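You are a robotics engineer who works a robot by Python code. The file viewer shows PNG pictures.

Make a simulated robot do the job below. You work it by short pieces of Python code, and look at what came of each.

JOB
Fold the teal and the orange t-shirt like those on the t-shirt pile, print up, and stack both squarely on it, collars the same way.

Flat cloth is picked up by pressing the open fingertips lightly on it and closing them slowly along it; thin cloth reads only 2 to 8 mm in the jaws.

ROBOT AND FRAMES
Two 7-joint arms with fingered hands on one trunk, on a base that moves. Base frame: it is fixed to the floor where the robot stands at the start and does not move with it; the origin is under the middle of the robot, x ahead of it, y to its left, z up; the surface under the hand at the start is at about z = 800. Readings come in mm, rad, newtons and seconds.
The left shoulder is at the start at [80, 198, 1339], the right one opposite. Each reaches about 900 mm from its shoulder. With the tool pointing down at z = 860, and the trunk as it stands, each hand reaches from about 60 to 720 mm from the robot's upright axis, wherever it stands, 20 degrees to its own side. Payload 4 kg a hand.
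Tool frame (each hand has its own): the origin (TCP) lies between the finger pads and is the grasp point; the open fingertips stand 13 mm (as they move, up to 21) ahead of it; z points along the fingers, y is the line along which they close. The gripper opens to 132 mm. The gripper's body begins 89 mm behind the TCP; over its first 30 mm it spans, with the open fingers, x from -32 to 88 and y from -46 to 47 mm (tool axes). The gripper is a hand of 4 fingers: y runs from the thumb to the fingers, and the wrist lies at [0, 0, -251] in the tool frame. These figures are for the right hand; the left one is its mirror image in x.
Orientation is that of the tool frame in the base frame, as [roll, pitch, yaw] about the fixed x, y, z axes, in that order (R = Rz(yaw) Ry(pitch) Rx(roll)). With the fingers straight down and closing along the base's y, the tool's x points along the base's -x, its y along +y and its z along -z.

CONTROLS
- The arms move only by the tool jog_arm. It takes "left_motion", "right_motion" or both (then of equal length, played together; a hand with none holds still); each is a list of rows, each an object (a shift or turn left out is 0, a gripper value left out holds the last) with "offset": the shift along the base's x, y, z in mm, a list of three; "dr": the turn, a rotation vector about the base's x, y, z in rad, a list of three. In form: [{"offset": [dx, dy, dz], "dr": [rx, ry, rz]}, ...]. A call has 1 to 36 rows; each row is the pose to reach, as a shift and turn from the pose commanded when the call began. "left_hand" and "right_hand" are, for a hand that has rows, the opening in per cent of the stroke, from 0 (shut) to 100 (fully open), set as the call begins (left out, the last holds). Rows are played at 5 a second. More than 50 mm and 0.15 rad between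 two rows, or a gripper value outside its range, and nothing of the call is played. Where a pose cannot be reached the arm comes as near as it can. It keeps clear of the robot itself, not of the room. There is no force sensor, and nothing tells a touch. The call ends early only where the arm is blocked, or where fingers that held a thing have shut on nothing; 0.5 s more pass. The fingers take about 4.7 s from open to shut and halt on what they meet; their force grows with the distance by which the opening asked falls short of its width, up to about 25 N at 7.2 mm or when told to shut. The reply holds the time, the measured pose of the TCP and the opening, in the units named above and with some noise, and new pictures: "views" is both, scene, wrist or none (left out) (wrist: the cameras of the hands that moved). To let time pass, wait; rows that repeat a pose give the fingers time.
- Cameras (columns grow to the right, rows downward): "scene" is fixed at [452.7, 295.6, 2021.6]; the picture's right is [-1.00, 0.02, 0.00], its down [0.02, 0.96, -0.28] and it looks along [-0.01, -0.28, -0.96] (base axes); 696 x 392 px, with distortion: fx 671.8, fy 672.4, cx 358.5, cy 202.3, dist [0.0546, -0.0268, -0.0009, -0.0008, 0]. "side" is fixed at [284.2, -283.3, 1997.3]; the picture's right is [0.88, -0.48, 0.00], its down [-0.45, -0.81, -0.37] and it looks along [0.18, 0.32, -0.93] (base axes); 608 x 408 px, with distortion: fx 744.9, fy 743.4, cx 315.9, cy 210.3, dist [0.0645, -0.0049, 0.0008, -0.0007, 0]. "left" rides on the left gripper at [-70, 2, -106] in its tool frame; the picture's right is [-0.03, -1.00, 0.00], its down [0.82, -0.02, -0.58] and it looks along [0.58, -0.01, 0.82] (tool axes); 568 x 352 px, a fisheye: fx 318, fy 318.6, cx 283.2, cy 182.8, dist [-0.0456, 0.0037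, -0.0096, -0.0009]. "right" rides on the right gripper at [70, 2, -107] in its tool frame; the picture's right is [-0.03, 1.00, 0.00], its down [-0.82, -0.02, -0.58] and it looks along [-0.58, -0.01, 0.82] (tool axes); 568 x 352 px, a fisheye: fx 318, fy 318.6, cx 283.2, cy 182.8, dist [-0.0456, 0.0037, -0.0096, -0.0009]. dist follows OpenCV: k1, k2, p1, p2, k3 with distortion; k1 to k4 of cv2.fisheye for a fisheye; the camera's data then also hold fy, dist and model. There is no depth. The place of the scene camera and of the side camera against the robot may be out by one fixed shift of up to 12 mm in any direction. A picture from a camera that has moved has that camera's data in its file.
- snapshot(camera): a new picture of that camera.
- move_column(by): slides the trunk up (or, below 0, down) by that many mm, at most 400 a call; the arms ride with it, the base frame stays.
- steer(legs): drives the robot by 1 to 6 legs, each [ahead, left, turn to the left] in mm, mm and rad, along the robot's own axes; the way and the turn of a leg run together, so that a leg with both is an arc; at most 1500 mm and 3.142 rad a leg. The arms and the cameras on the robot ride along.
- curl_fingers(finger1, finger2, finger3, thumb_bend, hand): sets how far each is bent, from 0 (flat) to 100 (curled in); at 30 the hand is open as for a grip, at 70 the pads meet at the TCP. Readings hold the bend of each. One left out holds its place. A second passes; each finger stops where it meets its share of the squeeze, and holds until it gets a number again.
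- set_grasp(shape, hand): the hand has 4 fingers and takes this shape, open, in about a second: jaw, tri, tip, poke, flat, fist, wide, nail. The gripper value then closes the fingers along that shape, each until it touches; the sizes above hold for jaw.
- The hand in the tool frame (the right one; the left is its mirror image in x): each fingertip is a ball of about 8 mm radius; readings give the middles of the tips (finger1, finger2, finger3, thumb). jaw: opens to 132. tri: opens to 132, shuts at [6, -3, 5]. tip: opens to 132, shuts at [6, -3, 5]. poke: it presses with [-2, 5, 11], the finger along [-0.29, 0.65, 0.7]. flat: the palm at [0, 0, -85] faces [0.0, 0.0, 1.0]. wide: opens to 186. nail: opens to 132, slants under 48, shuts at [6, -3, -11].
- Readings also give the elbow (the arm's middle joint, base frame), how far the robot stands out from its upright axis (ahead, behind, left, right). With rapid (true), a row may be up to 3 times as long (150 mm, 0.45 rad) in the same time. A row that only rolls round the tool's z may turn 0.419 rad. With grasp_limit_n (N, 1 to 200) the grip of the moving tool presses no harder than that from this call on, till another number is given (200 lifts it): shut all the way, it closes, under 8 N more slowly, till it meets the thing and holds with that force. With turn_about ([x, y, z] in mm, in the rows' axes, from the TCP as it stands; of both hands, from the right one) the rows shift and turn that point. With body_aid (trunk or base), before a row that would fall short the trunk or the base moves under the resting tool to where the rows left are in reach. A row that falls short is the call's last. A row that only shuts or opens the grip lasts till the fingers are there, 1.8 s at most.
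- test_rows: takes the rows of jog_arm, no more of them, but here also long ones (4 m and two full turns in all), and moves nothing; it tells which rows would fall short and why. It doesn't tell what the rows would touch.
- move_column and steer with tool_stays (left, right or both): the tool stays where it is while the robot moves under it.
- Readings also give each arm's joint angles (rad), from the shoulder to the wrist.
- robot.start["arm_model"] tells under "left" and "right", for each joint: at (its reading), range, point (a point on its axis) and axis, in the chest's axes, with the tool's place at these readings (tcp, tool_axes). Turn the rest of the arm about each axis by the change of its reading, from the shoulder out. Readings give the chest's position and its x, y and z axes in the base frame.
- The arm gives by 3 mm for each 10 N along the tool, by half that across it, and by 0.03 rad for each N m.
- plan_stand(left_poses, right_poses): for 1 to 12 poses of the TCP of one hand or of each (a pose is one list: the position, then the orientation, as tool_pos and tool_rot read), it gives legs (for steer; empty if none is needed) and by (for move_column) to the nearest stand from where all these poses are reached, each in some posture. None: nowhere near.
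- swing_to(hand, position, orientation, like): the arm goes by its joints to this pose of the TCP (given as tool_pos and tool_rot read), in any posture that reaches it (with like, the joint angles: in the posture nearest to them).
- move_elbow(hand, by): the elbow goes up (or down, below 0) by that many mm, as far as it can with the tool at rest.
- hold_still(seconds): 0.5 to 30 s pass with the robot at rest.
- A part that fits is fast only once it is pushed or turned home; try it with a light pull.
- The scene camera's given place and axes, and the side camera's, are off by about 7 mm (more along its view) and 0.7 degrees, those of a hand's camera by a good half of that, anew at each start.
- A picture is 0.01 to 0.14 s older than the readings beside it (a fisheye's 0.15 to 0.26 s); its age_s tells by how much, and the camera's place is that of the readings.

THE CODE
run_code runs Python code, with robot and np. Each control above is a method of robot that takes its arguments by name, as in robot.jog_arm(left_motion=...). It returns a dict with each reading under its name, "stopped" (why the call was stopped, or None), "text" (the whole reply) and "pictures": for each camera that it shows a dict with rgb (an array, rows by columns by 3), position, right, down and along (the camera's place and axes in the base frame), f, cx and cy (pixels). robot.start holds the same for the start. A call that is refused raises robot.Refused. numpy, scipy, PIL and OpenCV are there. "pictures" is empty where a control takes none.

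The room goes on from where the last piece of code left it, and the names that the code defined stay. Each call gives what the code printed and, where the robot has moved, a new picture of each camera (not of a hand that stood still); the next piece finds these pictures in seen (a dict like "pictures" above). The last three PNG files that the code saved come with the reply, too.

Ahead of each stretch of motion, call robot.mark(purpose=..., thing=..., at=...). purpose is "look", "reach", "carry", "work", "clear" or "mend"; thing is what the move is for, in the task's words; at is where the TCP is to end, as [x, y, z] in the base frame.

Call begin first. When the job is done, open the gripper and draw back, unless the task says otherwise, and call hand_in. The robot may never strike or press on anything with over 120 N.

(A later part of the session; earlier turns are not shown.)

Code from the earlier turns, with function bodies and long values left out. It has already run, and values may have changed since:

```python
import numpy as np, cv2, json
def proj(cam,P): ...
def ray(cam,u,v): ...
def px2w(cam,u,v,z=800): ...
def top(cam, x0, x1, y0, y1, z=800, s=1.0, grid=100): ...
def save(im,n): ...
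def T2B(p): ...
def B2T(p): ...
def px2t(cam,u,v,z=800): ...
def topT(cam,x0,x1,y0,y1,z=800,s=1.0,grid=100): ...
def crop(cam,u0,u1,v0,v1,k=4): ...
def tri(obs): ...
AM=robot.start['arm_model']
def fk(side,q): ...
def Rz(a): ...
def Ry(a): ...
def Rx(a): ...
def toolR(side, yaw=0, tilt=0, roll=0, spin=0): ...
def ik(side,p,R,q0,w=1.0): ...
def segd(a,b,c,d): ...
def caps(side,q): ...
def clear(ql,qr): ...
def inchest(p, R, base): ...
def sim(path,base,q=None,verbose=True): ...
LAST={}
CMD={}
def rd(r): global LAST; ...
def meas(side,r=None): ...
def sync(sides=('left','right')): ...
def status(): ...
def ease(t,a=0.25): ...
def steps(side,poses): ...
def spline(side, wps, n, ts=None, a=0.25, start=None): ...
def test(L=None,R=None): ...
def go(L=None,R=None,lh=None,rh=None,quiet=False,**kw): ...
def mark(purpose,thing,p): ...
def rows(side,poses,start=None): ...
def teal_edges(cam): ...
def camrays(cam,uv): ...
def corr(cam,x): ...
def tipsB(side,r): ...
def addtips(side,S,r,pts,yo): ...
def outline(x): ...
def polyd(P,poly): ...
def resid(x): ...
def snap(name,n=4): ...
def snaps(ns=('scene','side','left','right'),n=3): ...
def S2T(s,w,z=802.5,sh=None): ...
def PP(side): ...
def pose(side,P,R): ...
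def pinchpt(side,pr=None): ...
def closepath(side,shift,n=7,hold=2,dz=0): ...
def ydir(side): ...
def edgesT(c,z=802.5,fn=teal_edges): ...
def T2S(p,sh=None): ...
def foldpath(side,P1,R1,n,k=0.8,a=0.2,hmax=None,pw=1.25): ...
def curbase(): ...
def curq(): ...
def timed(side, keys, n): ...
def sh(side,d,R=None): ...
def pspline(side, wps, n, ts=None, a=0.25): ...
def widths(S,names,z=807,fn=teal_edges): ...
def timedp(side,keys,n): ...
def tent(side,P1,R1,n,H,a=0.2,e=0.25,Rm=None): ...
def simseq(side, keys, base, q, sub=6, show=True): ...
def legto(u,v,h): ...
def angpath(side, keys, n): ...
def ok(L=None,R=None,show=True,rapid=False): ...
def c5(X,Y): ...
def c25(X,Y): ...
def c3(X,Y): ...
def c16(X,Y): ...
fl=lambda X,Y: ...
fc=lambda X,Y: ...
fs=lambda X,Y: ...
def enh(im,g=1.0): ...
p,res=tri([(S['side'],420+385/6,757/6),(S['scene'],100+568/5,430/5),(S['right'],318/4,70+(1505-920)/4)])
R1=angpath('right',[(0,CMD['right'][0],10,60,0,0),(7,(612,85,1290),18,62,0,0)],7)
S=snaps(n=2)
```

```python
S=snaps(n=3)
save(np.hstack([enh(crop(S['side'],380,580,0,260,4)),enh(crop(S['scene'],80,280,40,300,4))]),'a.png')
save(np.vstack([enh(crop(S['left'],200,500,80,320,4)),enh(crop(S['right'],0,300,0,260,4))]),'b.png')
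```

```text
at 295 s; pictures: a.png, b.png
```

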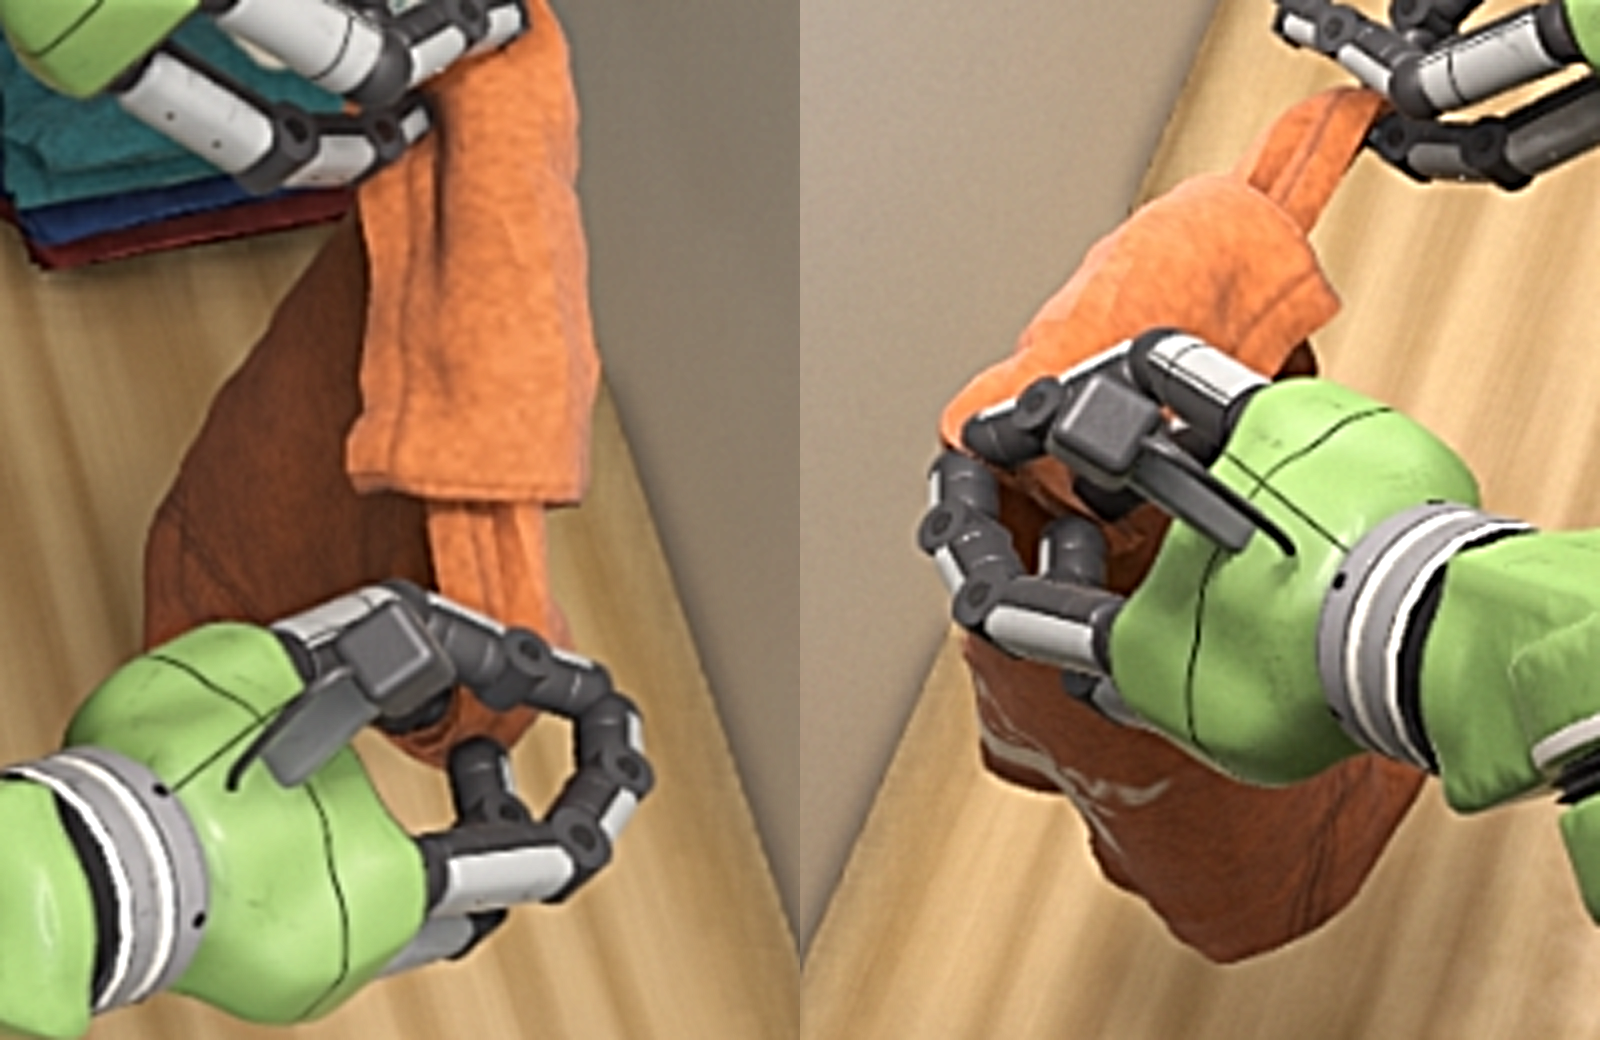

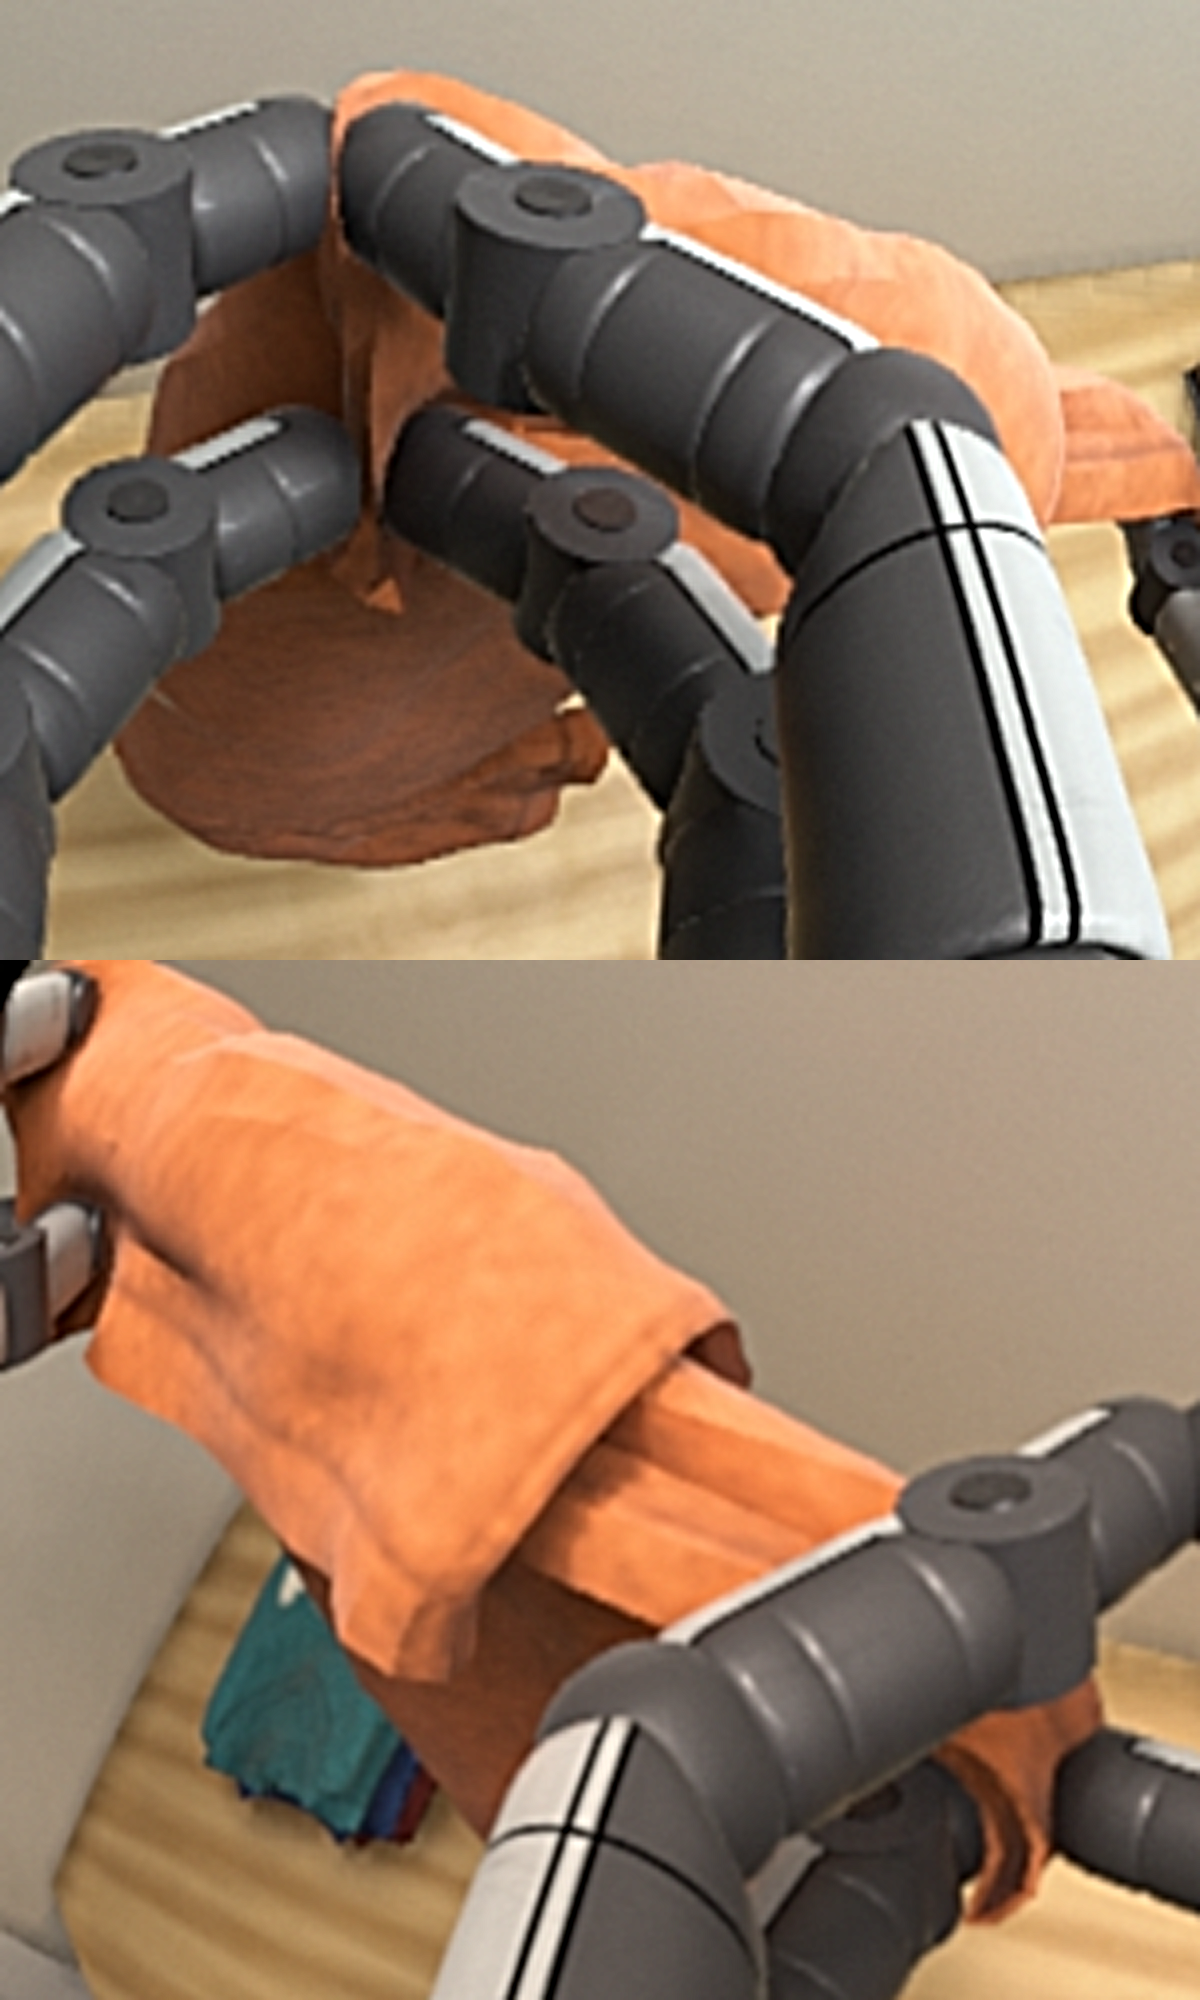

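```python
R1=angpath('right',[(0,CMD['right'][0],18,62,0,0),(3,(610,88,1280),20,63,0,0),(10,(565,85,1262),35,70,0,0)],11)
assert ok(None,R1)
mark('mend','orange t-shirt',(565,85,1262))
r=go(None,R1,rh=42)
S=snaps(n=2); S=snaps(n=3)
save(np.hstack([enh(crop(S['side'],380,580,0,260,4)),enh(crop(S['scene'],80,280,40,300,4))]),'a.png')
save(np.vstack([crop(S['left'],0,568,0,352,2),crop(S['right'],0,568,0,352,2)]),'b.png')
```

```text
right hand would fall short: row 6, 7, 8, 9, 10, 11 (row 6: joint 5 at its end (1 is at the shoulder); short by 7.0 mm and 0.035 rad; another posture of the arm reaches the last pose; with body_aid the robot looks for a place from which the rows are in reach)
Traceback (most recent call last):
  File "code84", line 3, in <module>
    assert ok(None,R1)
           ~~^^^^^^^^^
AssertionError
at 297 s; pictures: scene, side
```

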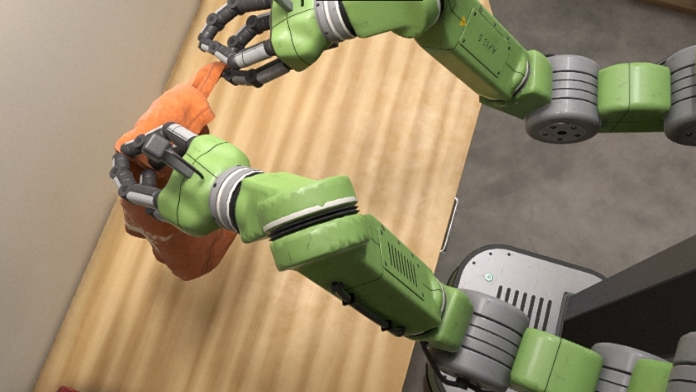

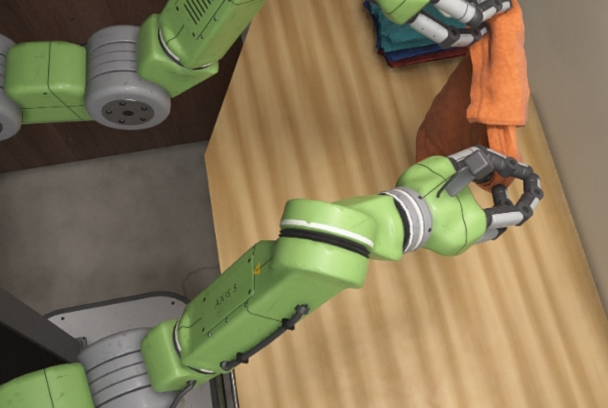

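```python
print(np.round(AM['right']['range'],2))
print(curbase())
q0=curq()['right'] if isinstance(curq(),dict) else None
print(q0)
k0=((612,85,1290),18,62,0,0)
for an in [(18,62,0,0),(10,70,0,0),(10,80,0,0),(30,70,0,0),(30,70,0,20),(30,70,0,-20),(30,70,0,45),(30,70,0,-45),(30,85,0,0),(0,70,0,0)]:
    simseq('right',[k0,((575,110,1262),)+an],curbase(),q0)
```

```text
[[-1.87  1.87]
 [-1.15  2.16]
 [-0.45  1.66]
 [ 0.03  2.57]
 [-2.86  2.86]
 [-2.86  2.86]
 [-3.    3.  ]]
(np.float64(-57.49675829703877), np.float64(144.93851380958722), np.float64(0.15805477630057463), 1411.3)
[-0.183 -0.012  1.082  1.395  2.758  1.653 -2.145]
r ((575, 110, 1262), 18, 62, 0, 0) worst 0 [-0.26 -0.16  1.07  1.52  2.7   1.61 -2.08] el [ 146.  -18. 1172.] wr [ 364.   41. 1380.]
r ((575, 110, 1262), 10, 70, 0, 0) worst 0 [-0.36 -0.22  0.98  1.62  2.56  1.39 -1.82] el [ 122.  -15. 1151.] wr [ 342.   69. 1348.]
r ((575, 110, 1262), 10, 80, 0, 0) worst 0 [-0.37 -0.27  0.86  1.7   2.61  1.07 -1.68] el [  96.  -24. 1130.] wr [ 331.   67. 1306.]
r ((575, 110, 1262), 30, 70, 0, 0) worst 19 [-0.18  0.51 -0.21  2.32  2.86  1.76 -2.28] el [ 184.  -23. 1114.] wr [ 365.   10. 1361.]
r ((575, 110, 1262), 30, 70, 0, 20) worst 19 [-0.18  0.51 -0.21  2.32  2.86  1.76 -1.93] el [ 184.  -23. 1114.] wr [ 365.   10. 1361.]
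r ((575, 110, 1262), 30, 70, 0, -20) worst 19 [-0.18  0.51 -0.21  2.32  2.86  1.76 -2.63] el [ 184.  -23. 1114.] wr [ 365.   10. 1361.]
r ((575, 110, 1262), 30, 70, 0, 45) worst 19 [-0.18  0.51 -0.21  2.32  2.86  1.76 -1.49] el [ 184.  -23. 1114.] wr [ 365.   10. 1361.]
r ((575, 110, 1262), 30, 70, 0, -45) worst 22 [-0.19  0.48 -0.21  2.33  2.86  1.7  -3.  ] el [ 177.  -22. 1111.] wr [ 362.   14. 1354.]
r ((575, 110, 1262), 30, 85, 0, 0) worst 53 [-0.28  0.33 -0.21  2.36  2.86  1.27 -1.99] el [ 129.  -22. 1091.] wr [ 336.   38. 1309.]
r ((575, 110, 1262), 0, 70, 0, 0) worst 0 [-0.47 -0.18  0.98  1.56  2.25  1.45 -1.64] el [1.260e+02 1.000e+00 1.155e+03] wr [ 339.  110. 1348.]
at 297 s; pictures: none, as the robot has not moved
```

```python
R1=angpath('right',[(0,CMD['right'][0],18,62,0,0),(3,(610,88,1280),17,63,0,0),(10,(555,115,1262),14,72,0,0)],11)
assert ok(None,R1)
mark('mend','orange t-shirt',(555,115,1262))
r=go(None,R1,rh=42)
S=snaps(n=2); S=snaps(n=3)
save(np.hstack([enh(crop(S['side'],380,580,0,260,4)),enh(crop(S['scene'],80,280,40,300,4))]),'a.png')
save(np.vstack([crop(S['left'],0,568,0,352,2),crop(S['right'],0,568,0,352,2)]),'b.png')
```

```text
t 301.9 stopped None base [-8.4, 155.7, -0.321] chest [-6.8, 155.7, 1411.3]
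left [ 620.3  267.9 1349.7] err [ 0.3  2.9 -0.3] rot err [-0.004 -0.001 -0.001] gap 0.0 bend [70.0, 72.0, 67.0, 70.0] q [-0.1   0.18  1.15  1.28  2.58  1.94 -2.24] elbow [ 220.  324. 1240.]
right [ 554.7  116.4 1261.5] err [-0.3  1.4 -0.5] rot err [-0.004  0.003 -0.001] gap 54.3 bend [54.0, 53.0, 53.0, 54.0] q [-0.35 -0.3   0.98  1.71  2.65  1.34 -1.87] elbow [ 100.  -24. 1143.]
at 305 s; pictures: scene, right, side, a.png, b.png
```

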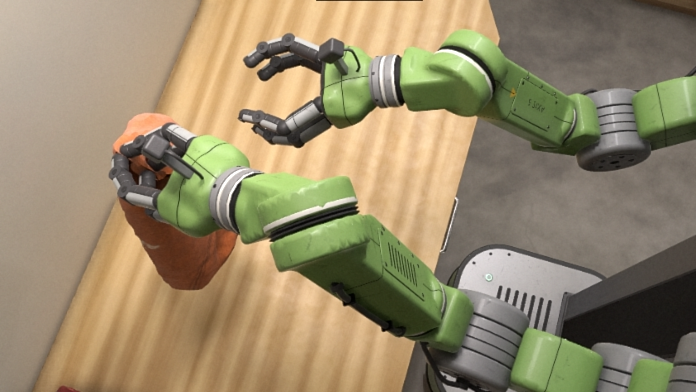

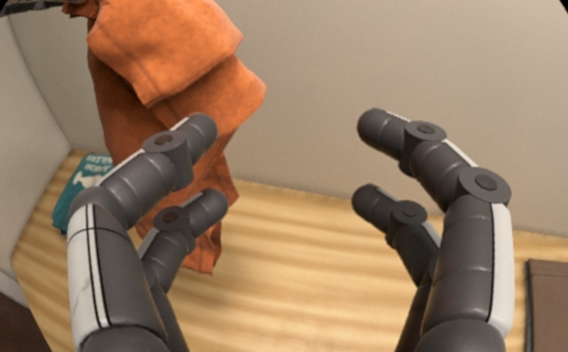

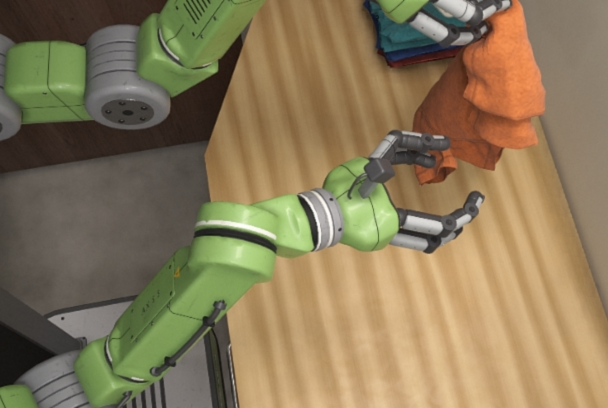

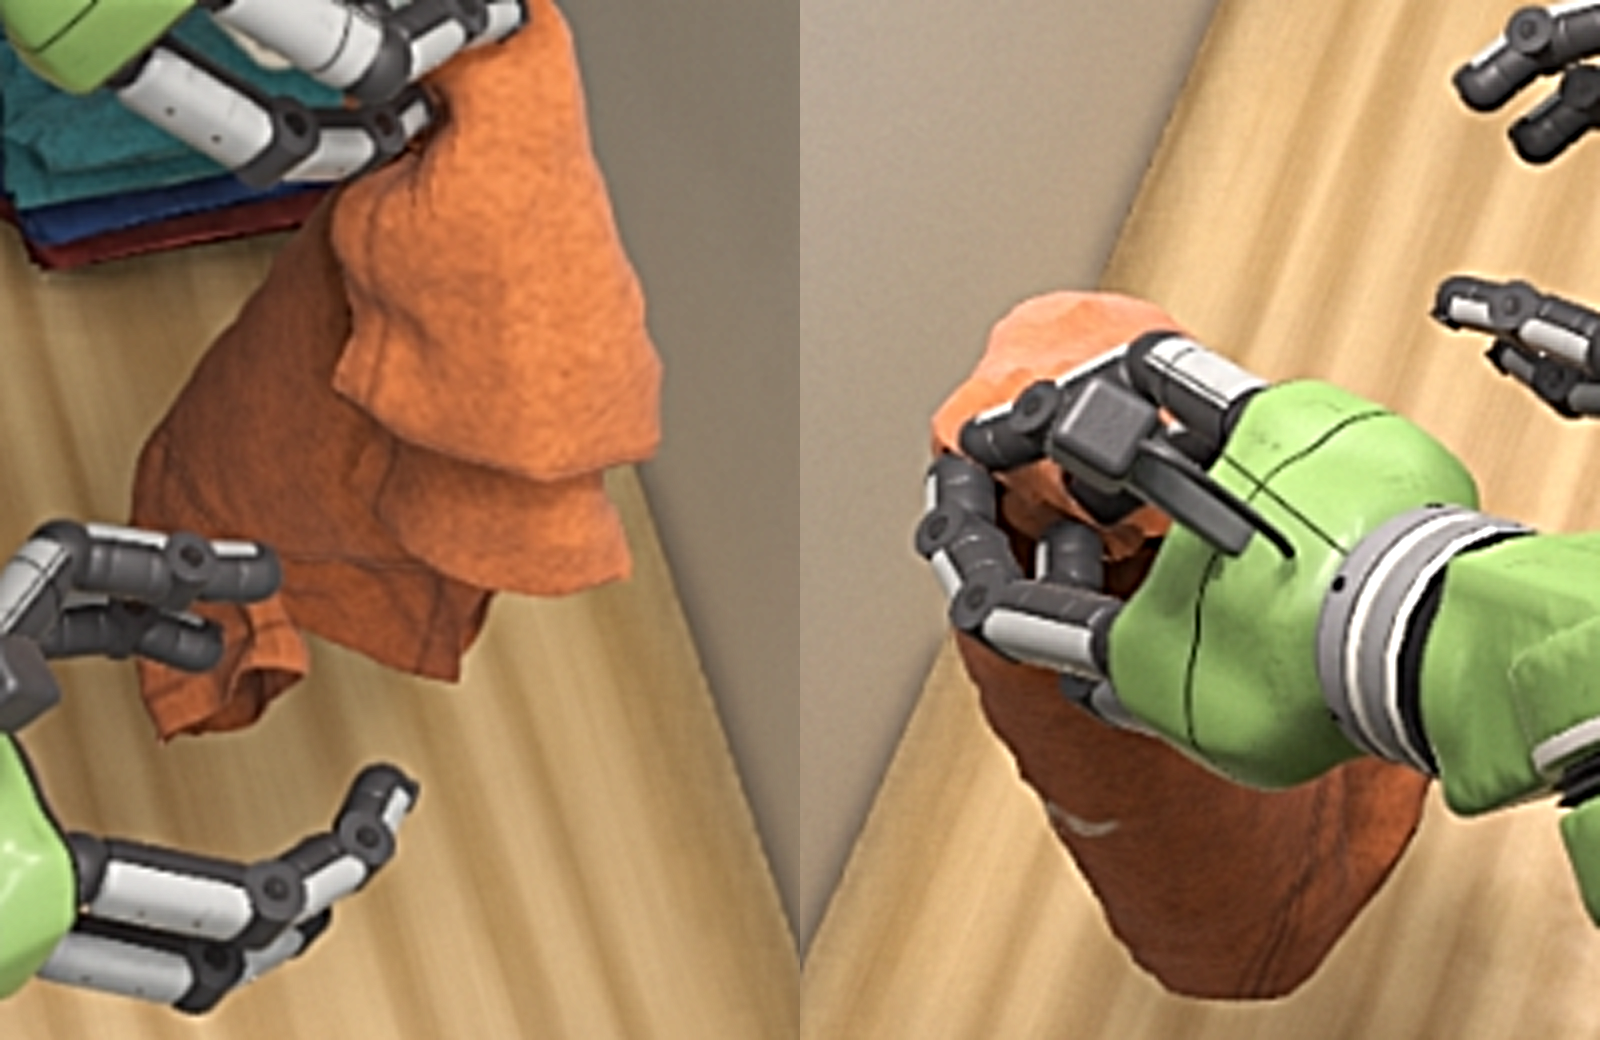

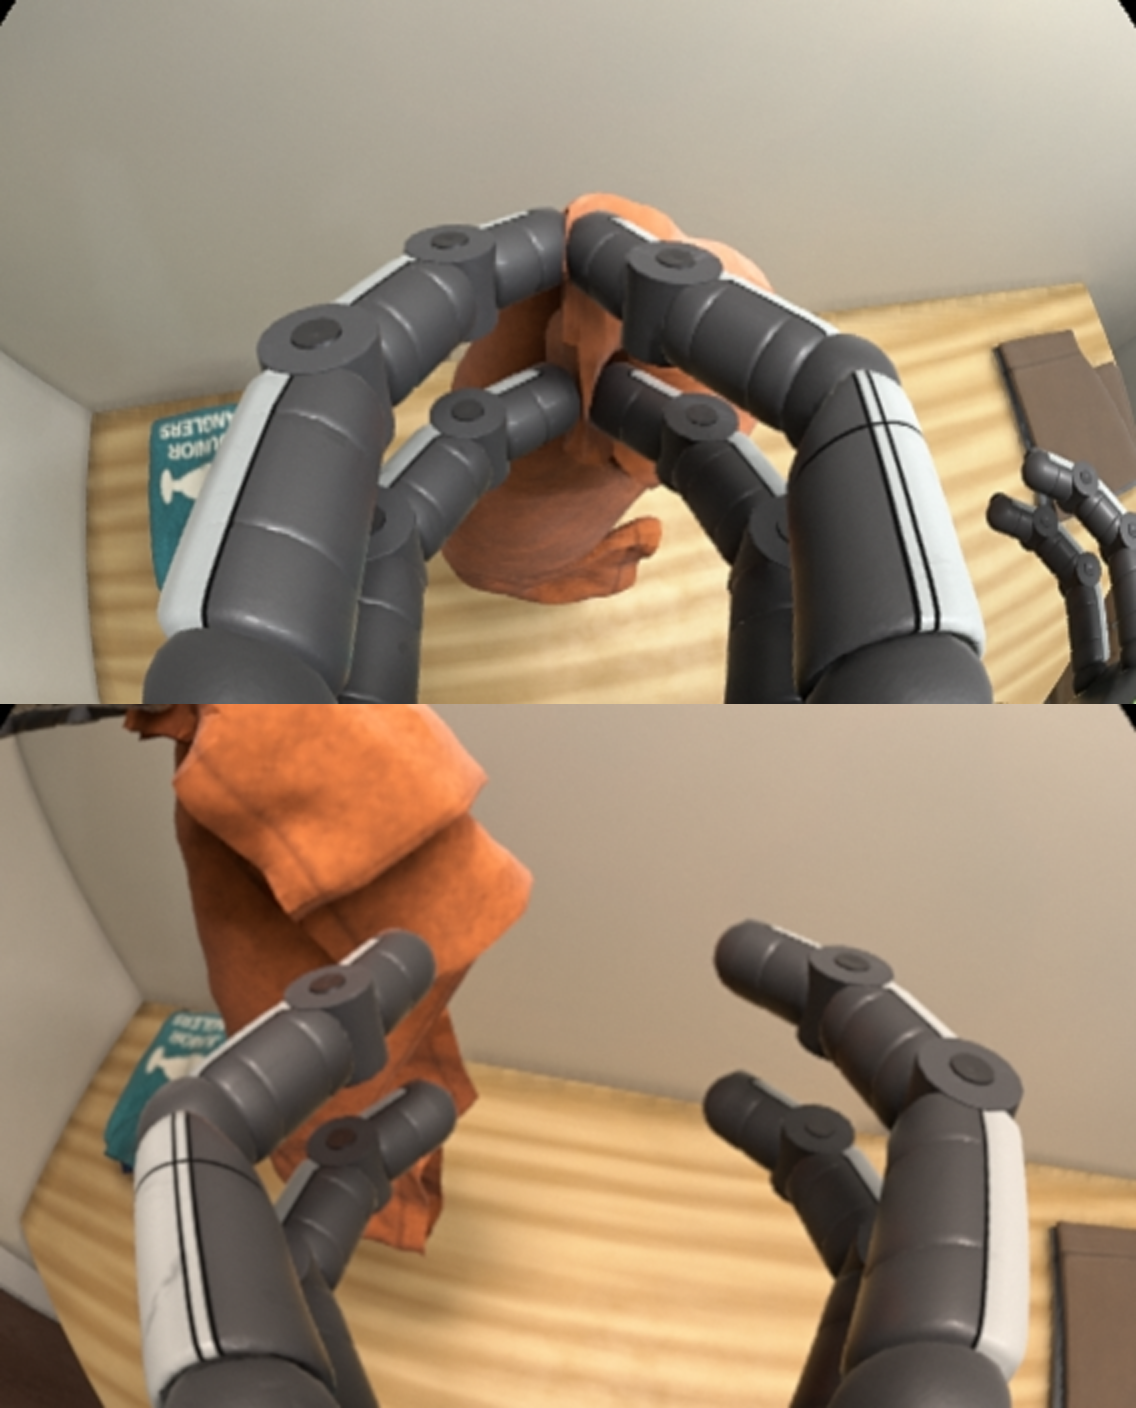

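```python
S=snaps(n=5)
def grid(cam,u0,u1,v0,v1,k,st=10,g=1.0):
    im=enh(crop(cam,u0,u1,v0,v1,k),g).copy()
    for u in range((u0//st+1)*st,u1,st):
        x=int((u-u0+.5)*k); cv2.line(im,(x,0),(x,8),(255,255,0),1)
        if u%(2*st)==0: cv2.putText(im,str(u),(x-12,20),0,0.4,(255,255,0),1)
    for v in range((v0//st+1)*st,v1,st):
        y=int((v-v0+.5)*k); cv2.line(im,(0,y),(8,y),(255,255,0),1)
        if v%(2*st)==0: cv2.putText(im,str(v),(10,y+4),0,0.4,(255,255,0),1)
    return im
save(grid(S['side'],410,560,10,190,7),'a.png')
save(grid(S['right'],50,280,0,200,5),'b.png')
save(grid(S['left'],250,420,140,310,6),'c.png')
```

```text
at 305 s; pictures: a.png, b.png, c.png
```

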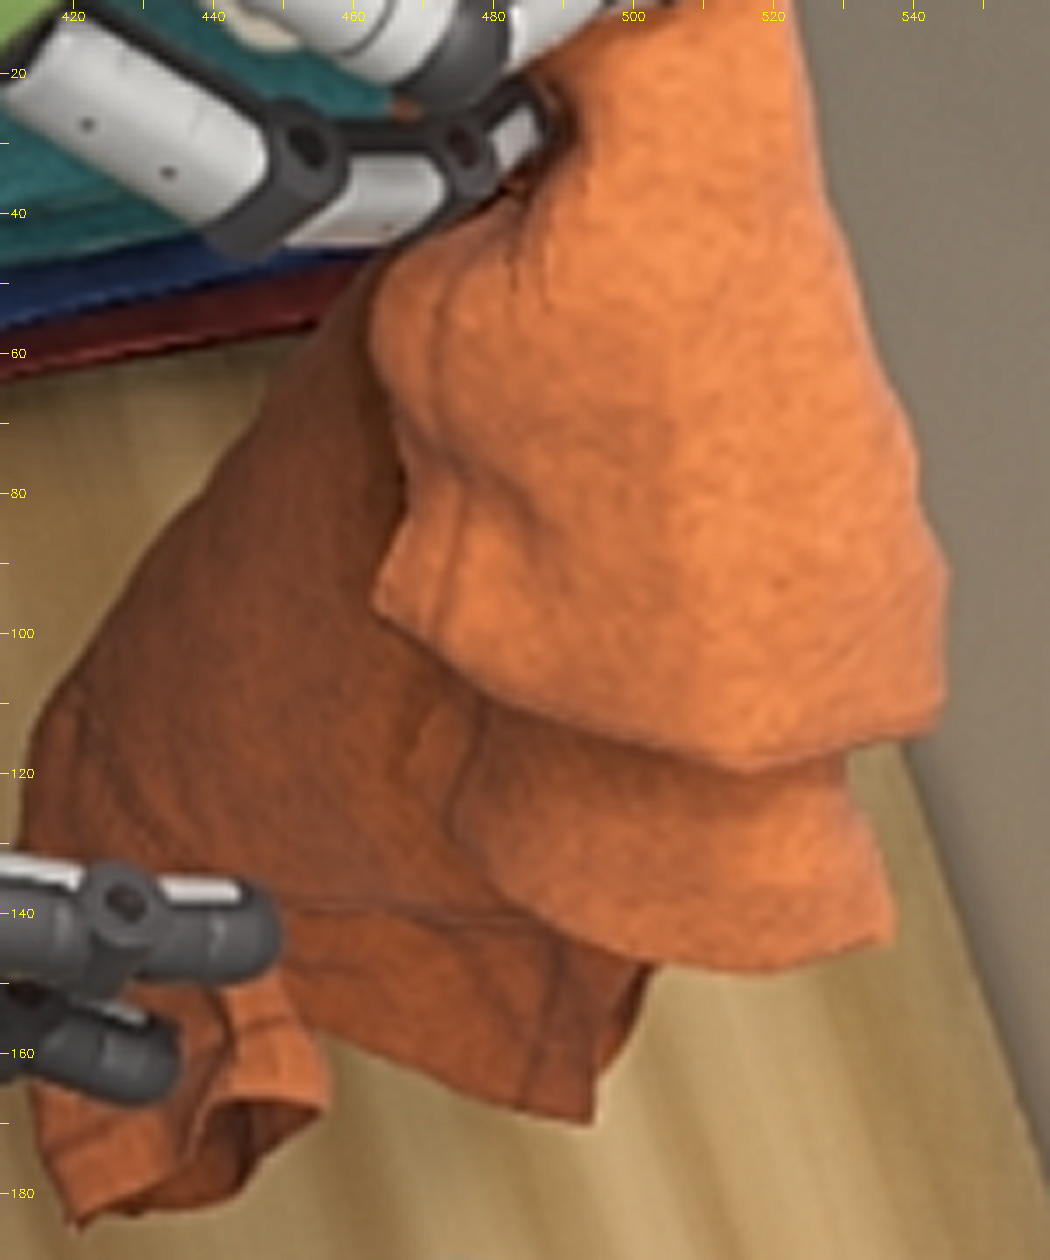

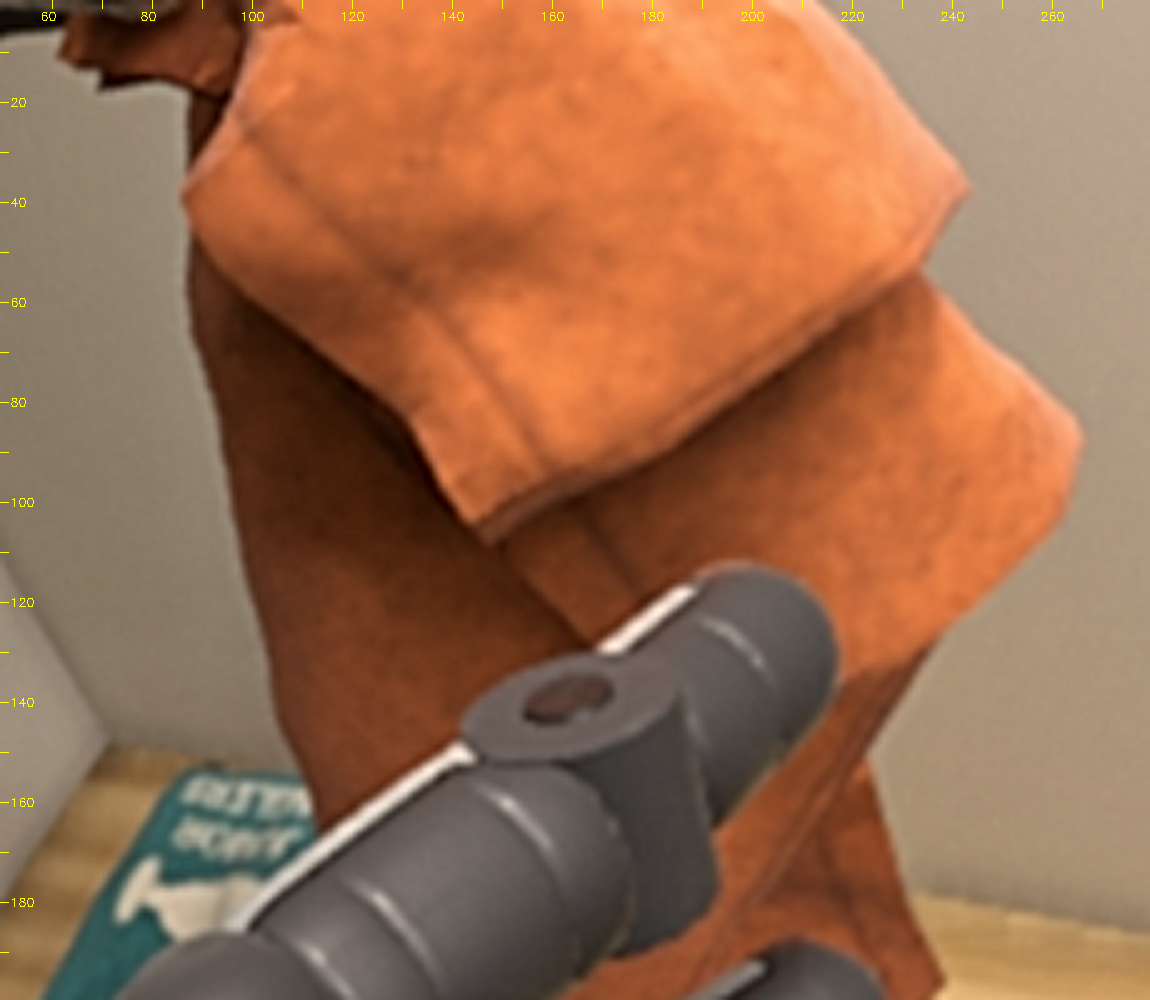

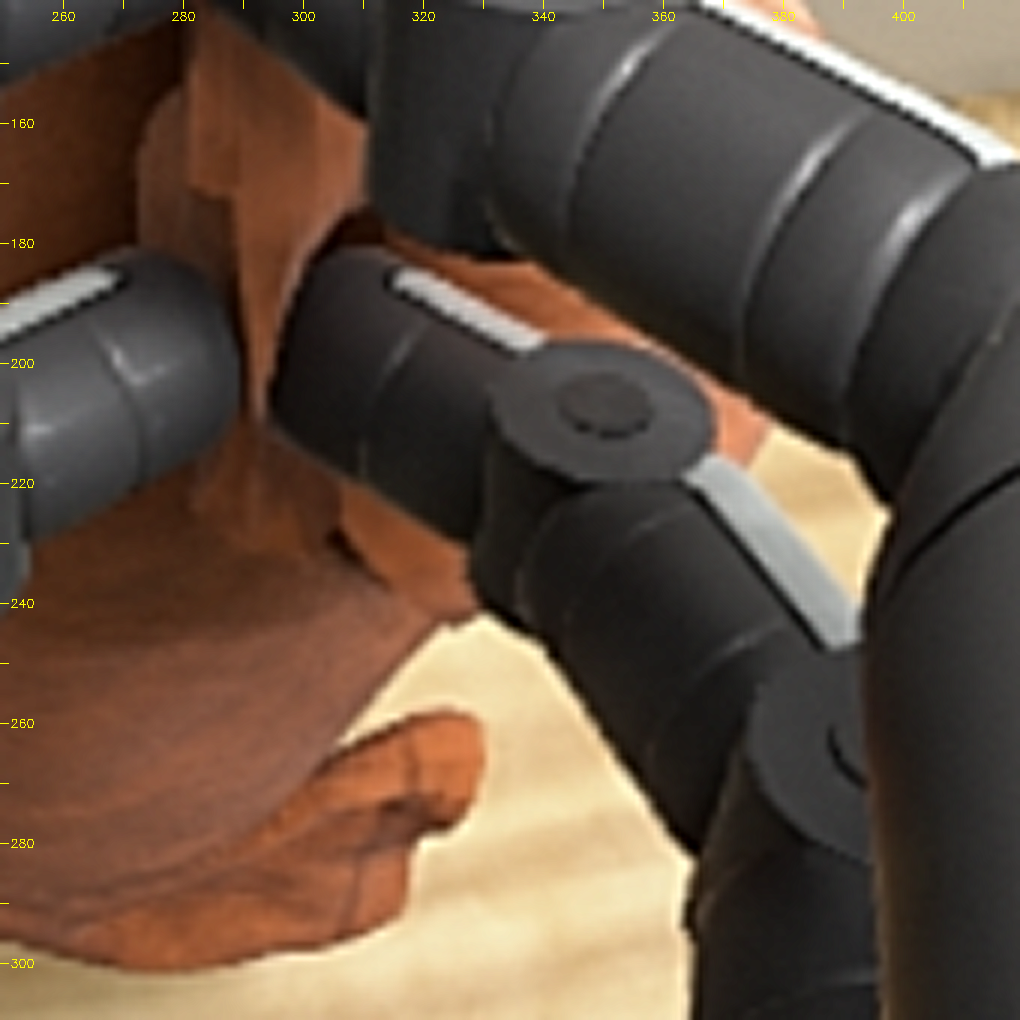

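```python
def T3(n,*obs):
    p,res=tri([(S[c],u,v) for c,u,v in obs]); print(n,B2T(p).round(),res); return B2T(p)
T3('corner',('side',463,96),('right',148,107))
T3('hem bend',('side',463,55),('right',86,39))
T3('hem kink',('side',468,82),('right',131,83))
T3('stitch end',('side',471,102),('right',160,96))
T3('seam mid',('side',515,119),('right',215,62))
T3('seam far',('side',544,112),('right',243,37))
T3('2nd far',('side',537,143),('right',265,87))
T3('sleeve tip',('side',494,170),('right',238,196))
print(tipsB('left',LAST) if False else B2T(tipsB('left',LAST)).round())
# epipolar helper
def epi(c1,u,v,c2,ds):
    d=ray(S[c1],u,v); P=np.array(S[c1]['position'])+np.outer(ds,d)
    for p,x in zip(B2T(P).round(),proj(S[c2],P).round(1)): print('  ',p,x)
print('2nd hem'); epi('right',168,129,'side',np.arange(150,300,15))
print('2nd hem top'); epi('right',150,110,'side',np.arange(150,300,15))
print('2nd seam'); epi('right',222,134,'side',np.arange(180,330,15))
```

```text
corner [ 604.  224. 1242.] [array([1.2, 1.3]), array([-3. ,  0.4])]
hem bend [ 596.  244. 1302.] [array([-0.3, -0.2]), array([ 0.6, -0.2])]
hem kink [ 608.  233. 1259.] [array([0.3, 0.3]), array([-0.8,  0.2])]
stitch end [ 607.  212. 1250.] [array([0.3, 0.3]), array([-0.8,  0. ])]
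seam mid [ 650.  186. 1248.] [array([-1.6, -3.2]), array([5.7, 1. ])]
seam far [ 684.  182. 1253.] [array([0.2, 0.5]), array([-0.7, -0.2])]
2nd far [ 684.  167. 1205.] [array([0., 0.]), array([-0., -0.])]
sleeve tip [ 684.  214. 1029.] [array([ 0. , -0.5]), array([0.4, 0.3])]
[[ 637.  271. 1361.]
 [ 617.  271. 1331.]
 [ 615.  257. 1331.]
 [ 634.  261. 1363.]]
2nd hem
   [ 565.  176. 1267.] [444.9 129.1]
   [ 573.  183. 1257.] [449.4 125.7]
   [ 582.  191. 1248.] [453.8 122.3]
   [ 591.  199. 1239.] [458.1 119.1]
   [ 599.  207. 1229.] [462.2 116. ]
   [ 608.  215. 1220.] [466.2 112.9]
   [ 617.  222. 1210.] [470.1 109.9]
   [ 625.  230. 1201.] [474. 107.]
   [ 634.  238. 1191.] [477.7 104.2]
   [ 643.  246. 1182.] [481.3 101.5]
2nd hem top
   [ 567.  184. 1276.] [446.  118.2]
   [ 575.  192. 1268.] [450.7 113.9]
   [ 584.  201. 1259.] [455.2 109.6]
   [ 593.  210. 1251.] [459.6 105.5]
   [ 602.  218. 1242.] [463.8 101.5]
   [ 611.  227. 1234.] [468.   97.5]
   [ 620.  236. 1225.] [472.   93.7]
   [ 628.  244. 1217.] [476.  90.]
   [ 637.  253. 1208.] [479.9  86.4]
   [ 646.  261. 1200.] [483.6  82.8]
2nd seam
   [ 592.  163. 1239.] [467.4 145.9]
   [ 602.  169. 1229.] [472.5 144.3]
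   [ 611.  174. 1218.] [477.6 142.7]
   [ 621.  180. 1208.] [482.5 141.2]
   [ 630.  185. 1198.] [487.3 139.7]
   [ 640.  191. 1188.] [491.9 138.2]
   [ 649.  196. 1177.] [496.5 136.8]
   [ 659.  202. 1167.] [500.9 135.4]
   [ 668.  207. 1157.] [505.2 134.1]
   [ 678.  213. 1147.] [509.4 132.8]
at 305 s; pictures: none, as the robot has not moved
```

```python
def thumbpose(P,an,gap=34):
    R=toolR('right',*an); return np.array(P,float)-R@np.array([18,-(gap/2+8),5])
an=(16,80,0,0)
pA=thumbpose((604,184,1221),an); pB=thumbpose((623,208,1225),an)
print(pA,pB)
R1=angpath('right',[(0,CMD['right'][0],14,72,0,0),(6,pA)+an,(11,pB)+an],11)
assert ok(None,R1)
mark('reach','orange t-shirt',pB)
r=go(None,R1,rh=26)
print(B2T(tipsB('right',LAST)).round())
S=snaps(n=2); S=snaps(n=3)
save(grid(S['side'],410,560,10,190,6),'a.png')
save(grid(S['right'],130,400,20,260,4),'b.png')
save(grid(S['left'],250,450,140,330,5),'c.png')
```

```text
[ 603.15305989  157.74965793 1204.14170133] [ 622.15305989  181.74965793 1208.14170133]
t 307.7 stopped None base [-8.4, 155.7, -0.321] chest [-6.4, 155.9, 1411.3]
left [ 620.2  268.1 1349.8] err [ 0.2  3.1 -0.2] rot err [-0.004 -0.001 -0.001] gap 0.0 bend [70.0, 72.0, 67.0, 70.0] q [-0.1   0.18  1.15  1.28  2.58  1.94 -2.24] elbow [ 220.  324. 1240.]
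right [ 622.1  183.6 1207.7] err [-0.   1.8 -0.4] rot err [-0.004  0.004 -0.006] gap 33.8 bend [60.0, 60.0, 60.0, 60.0] q [-0.44 -0.07  0.7   1.47  2.68  0.85 -1.58] elbow [ 127.   -3. 1130.]
[[ 637.  161. 1224.]
 [ 631.  159. 1189.]
 [ 617.  208. 1189.]
 [ 624.  210. 1225.]]
at 308 s; pictures: scene, right, side, a.png, b.png, c.png
```

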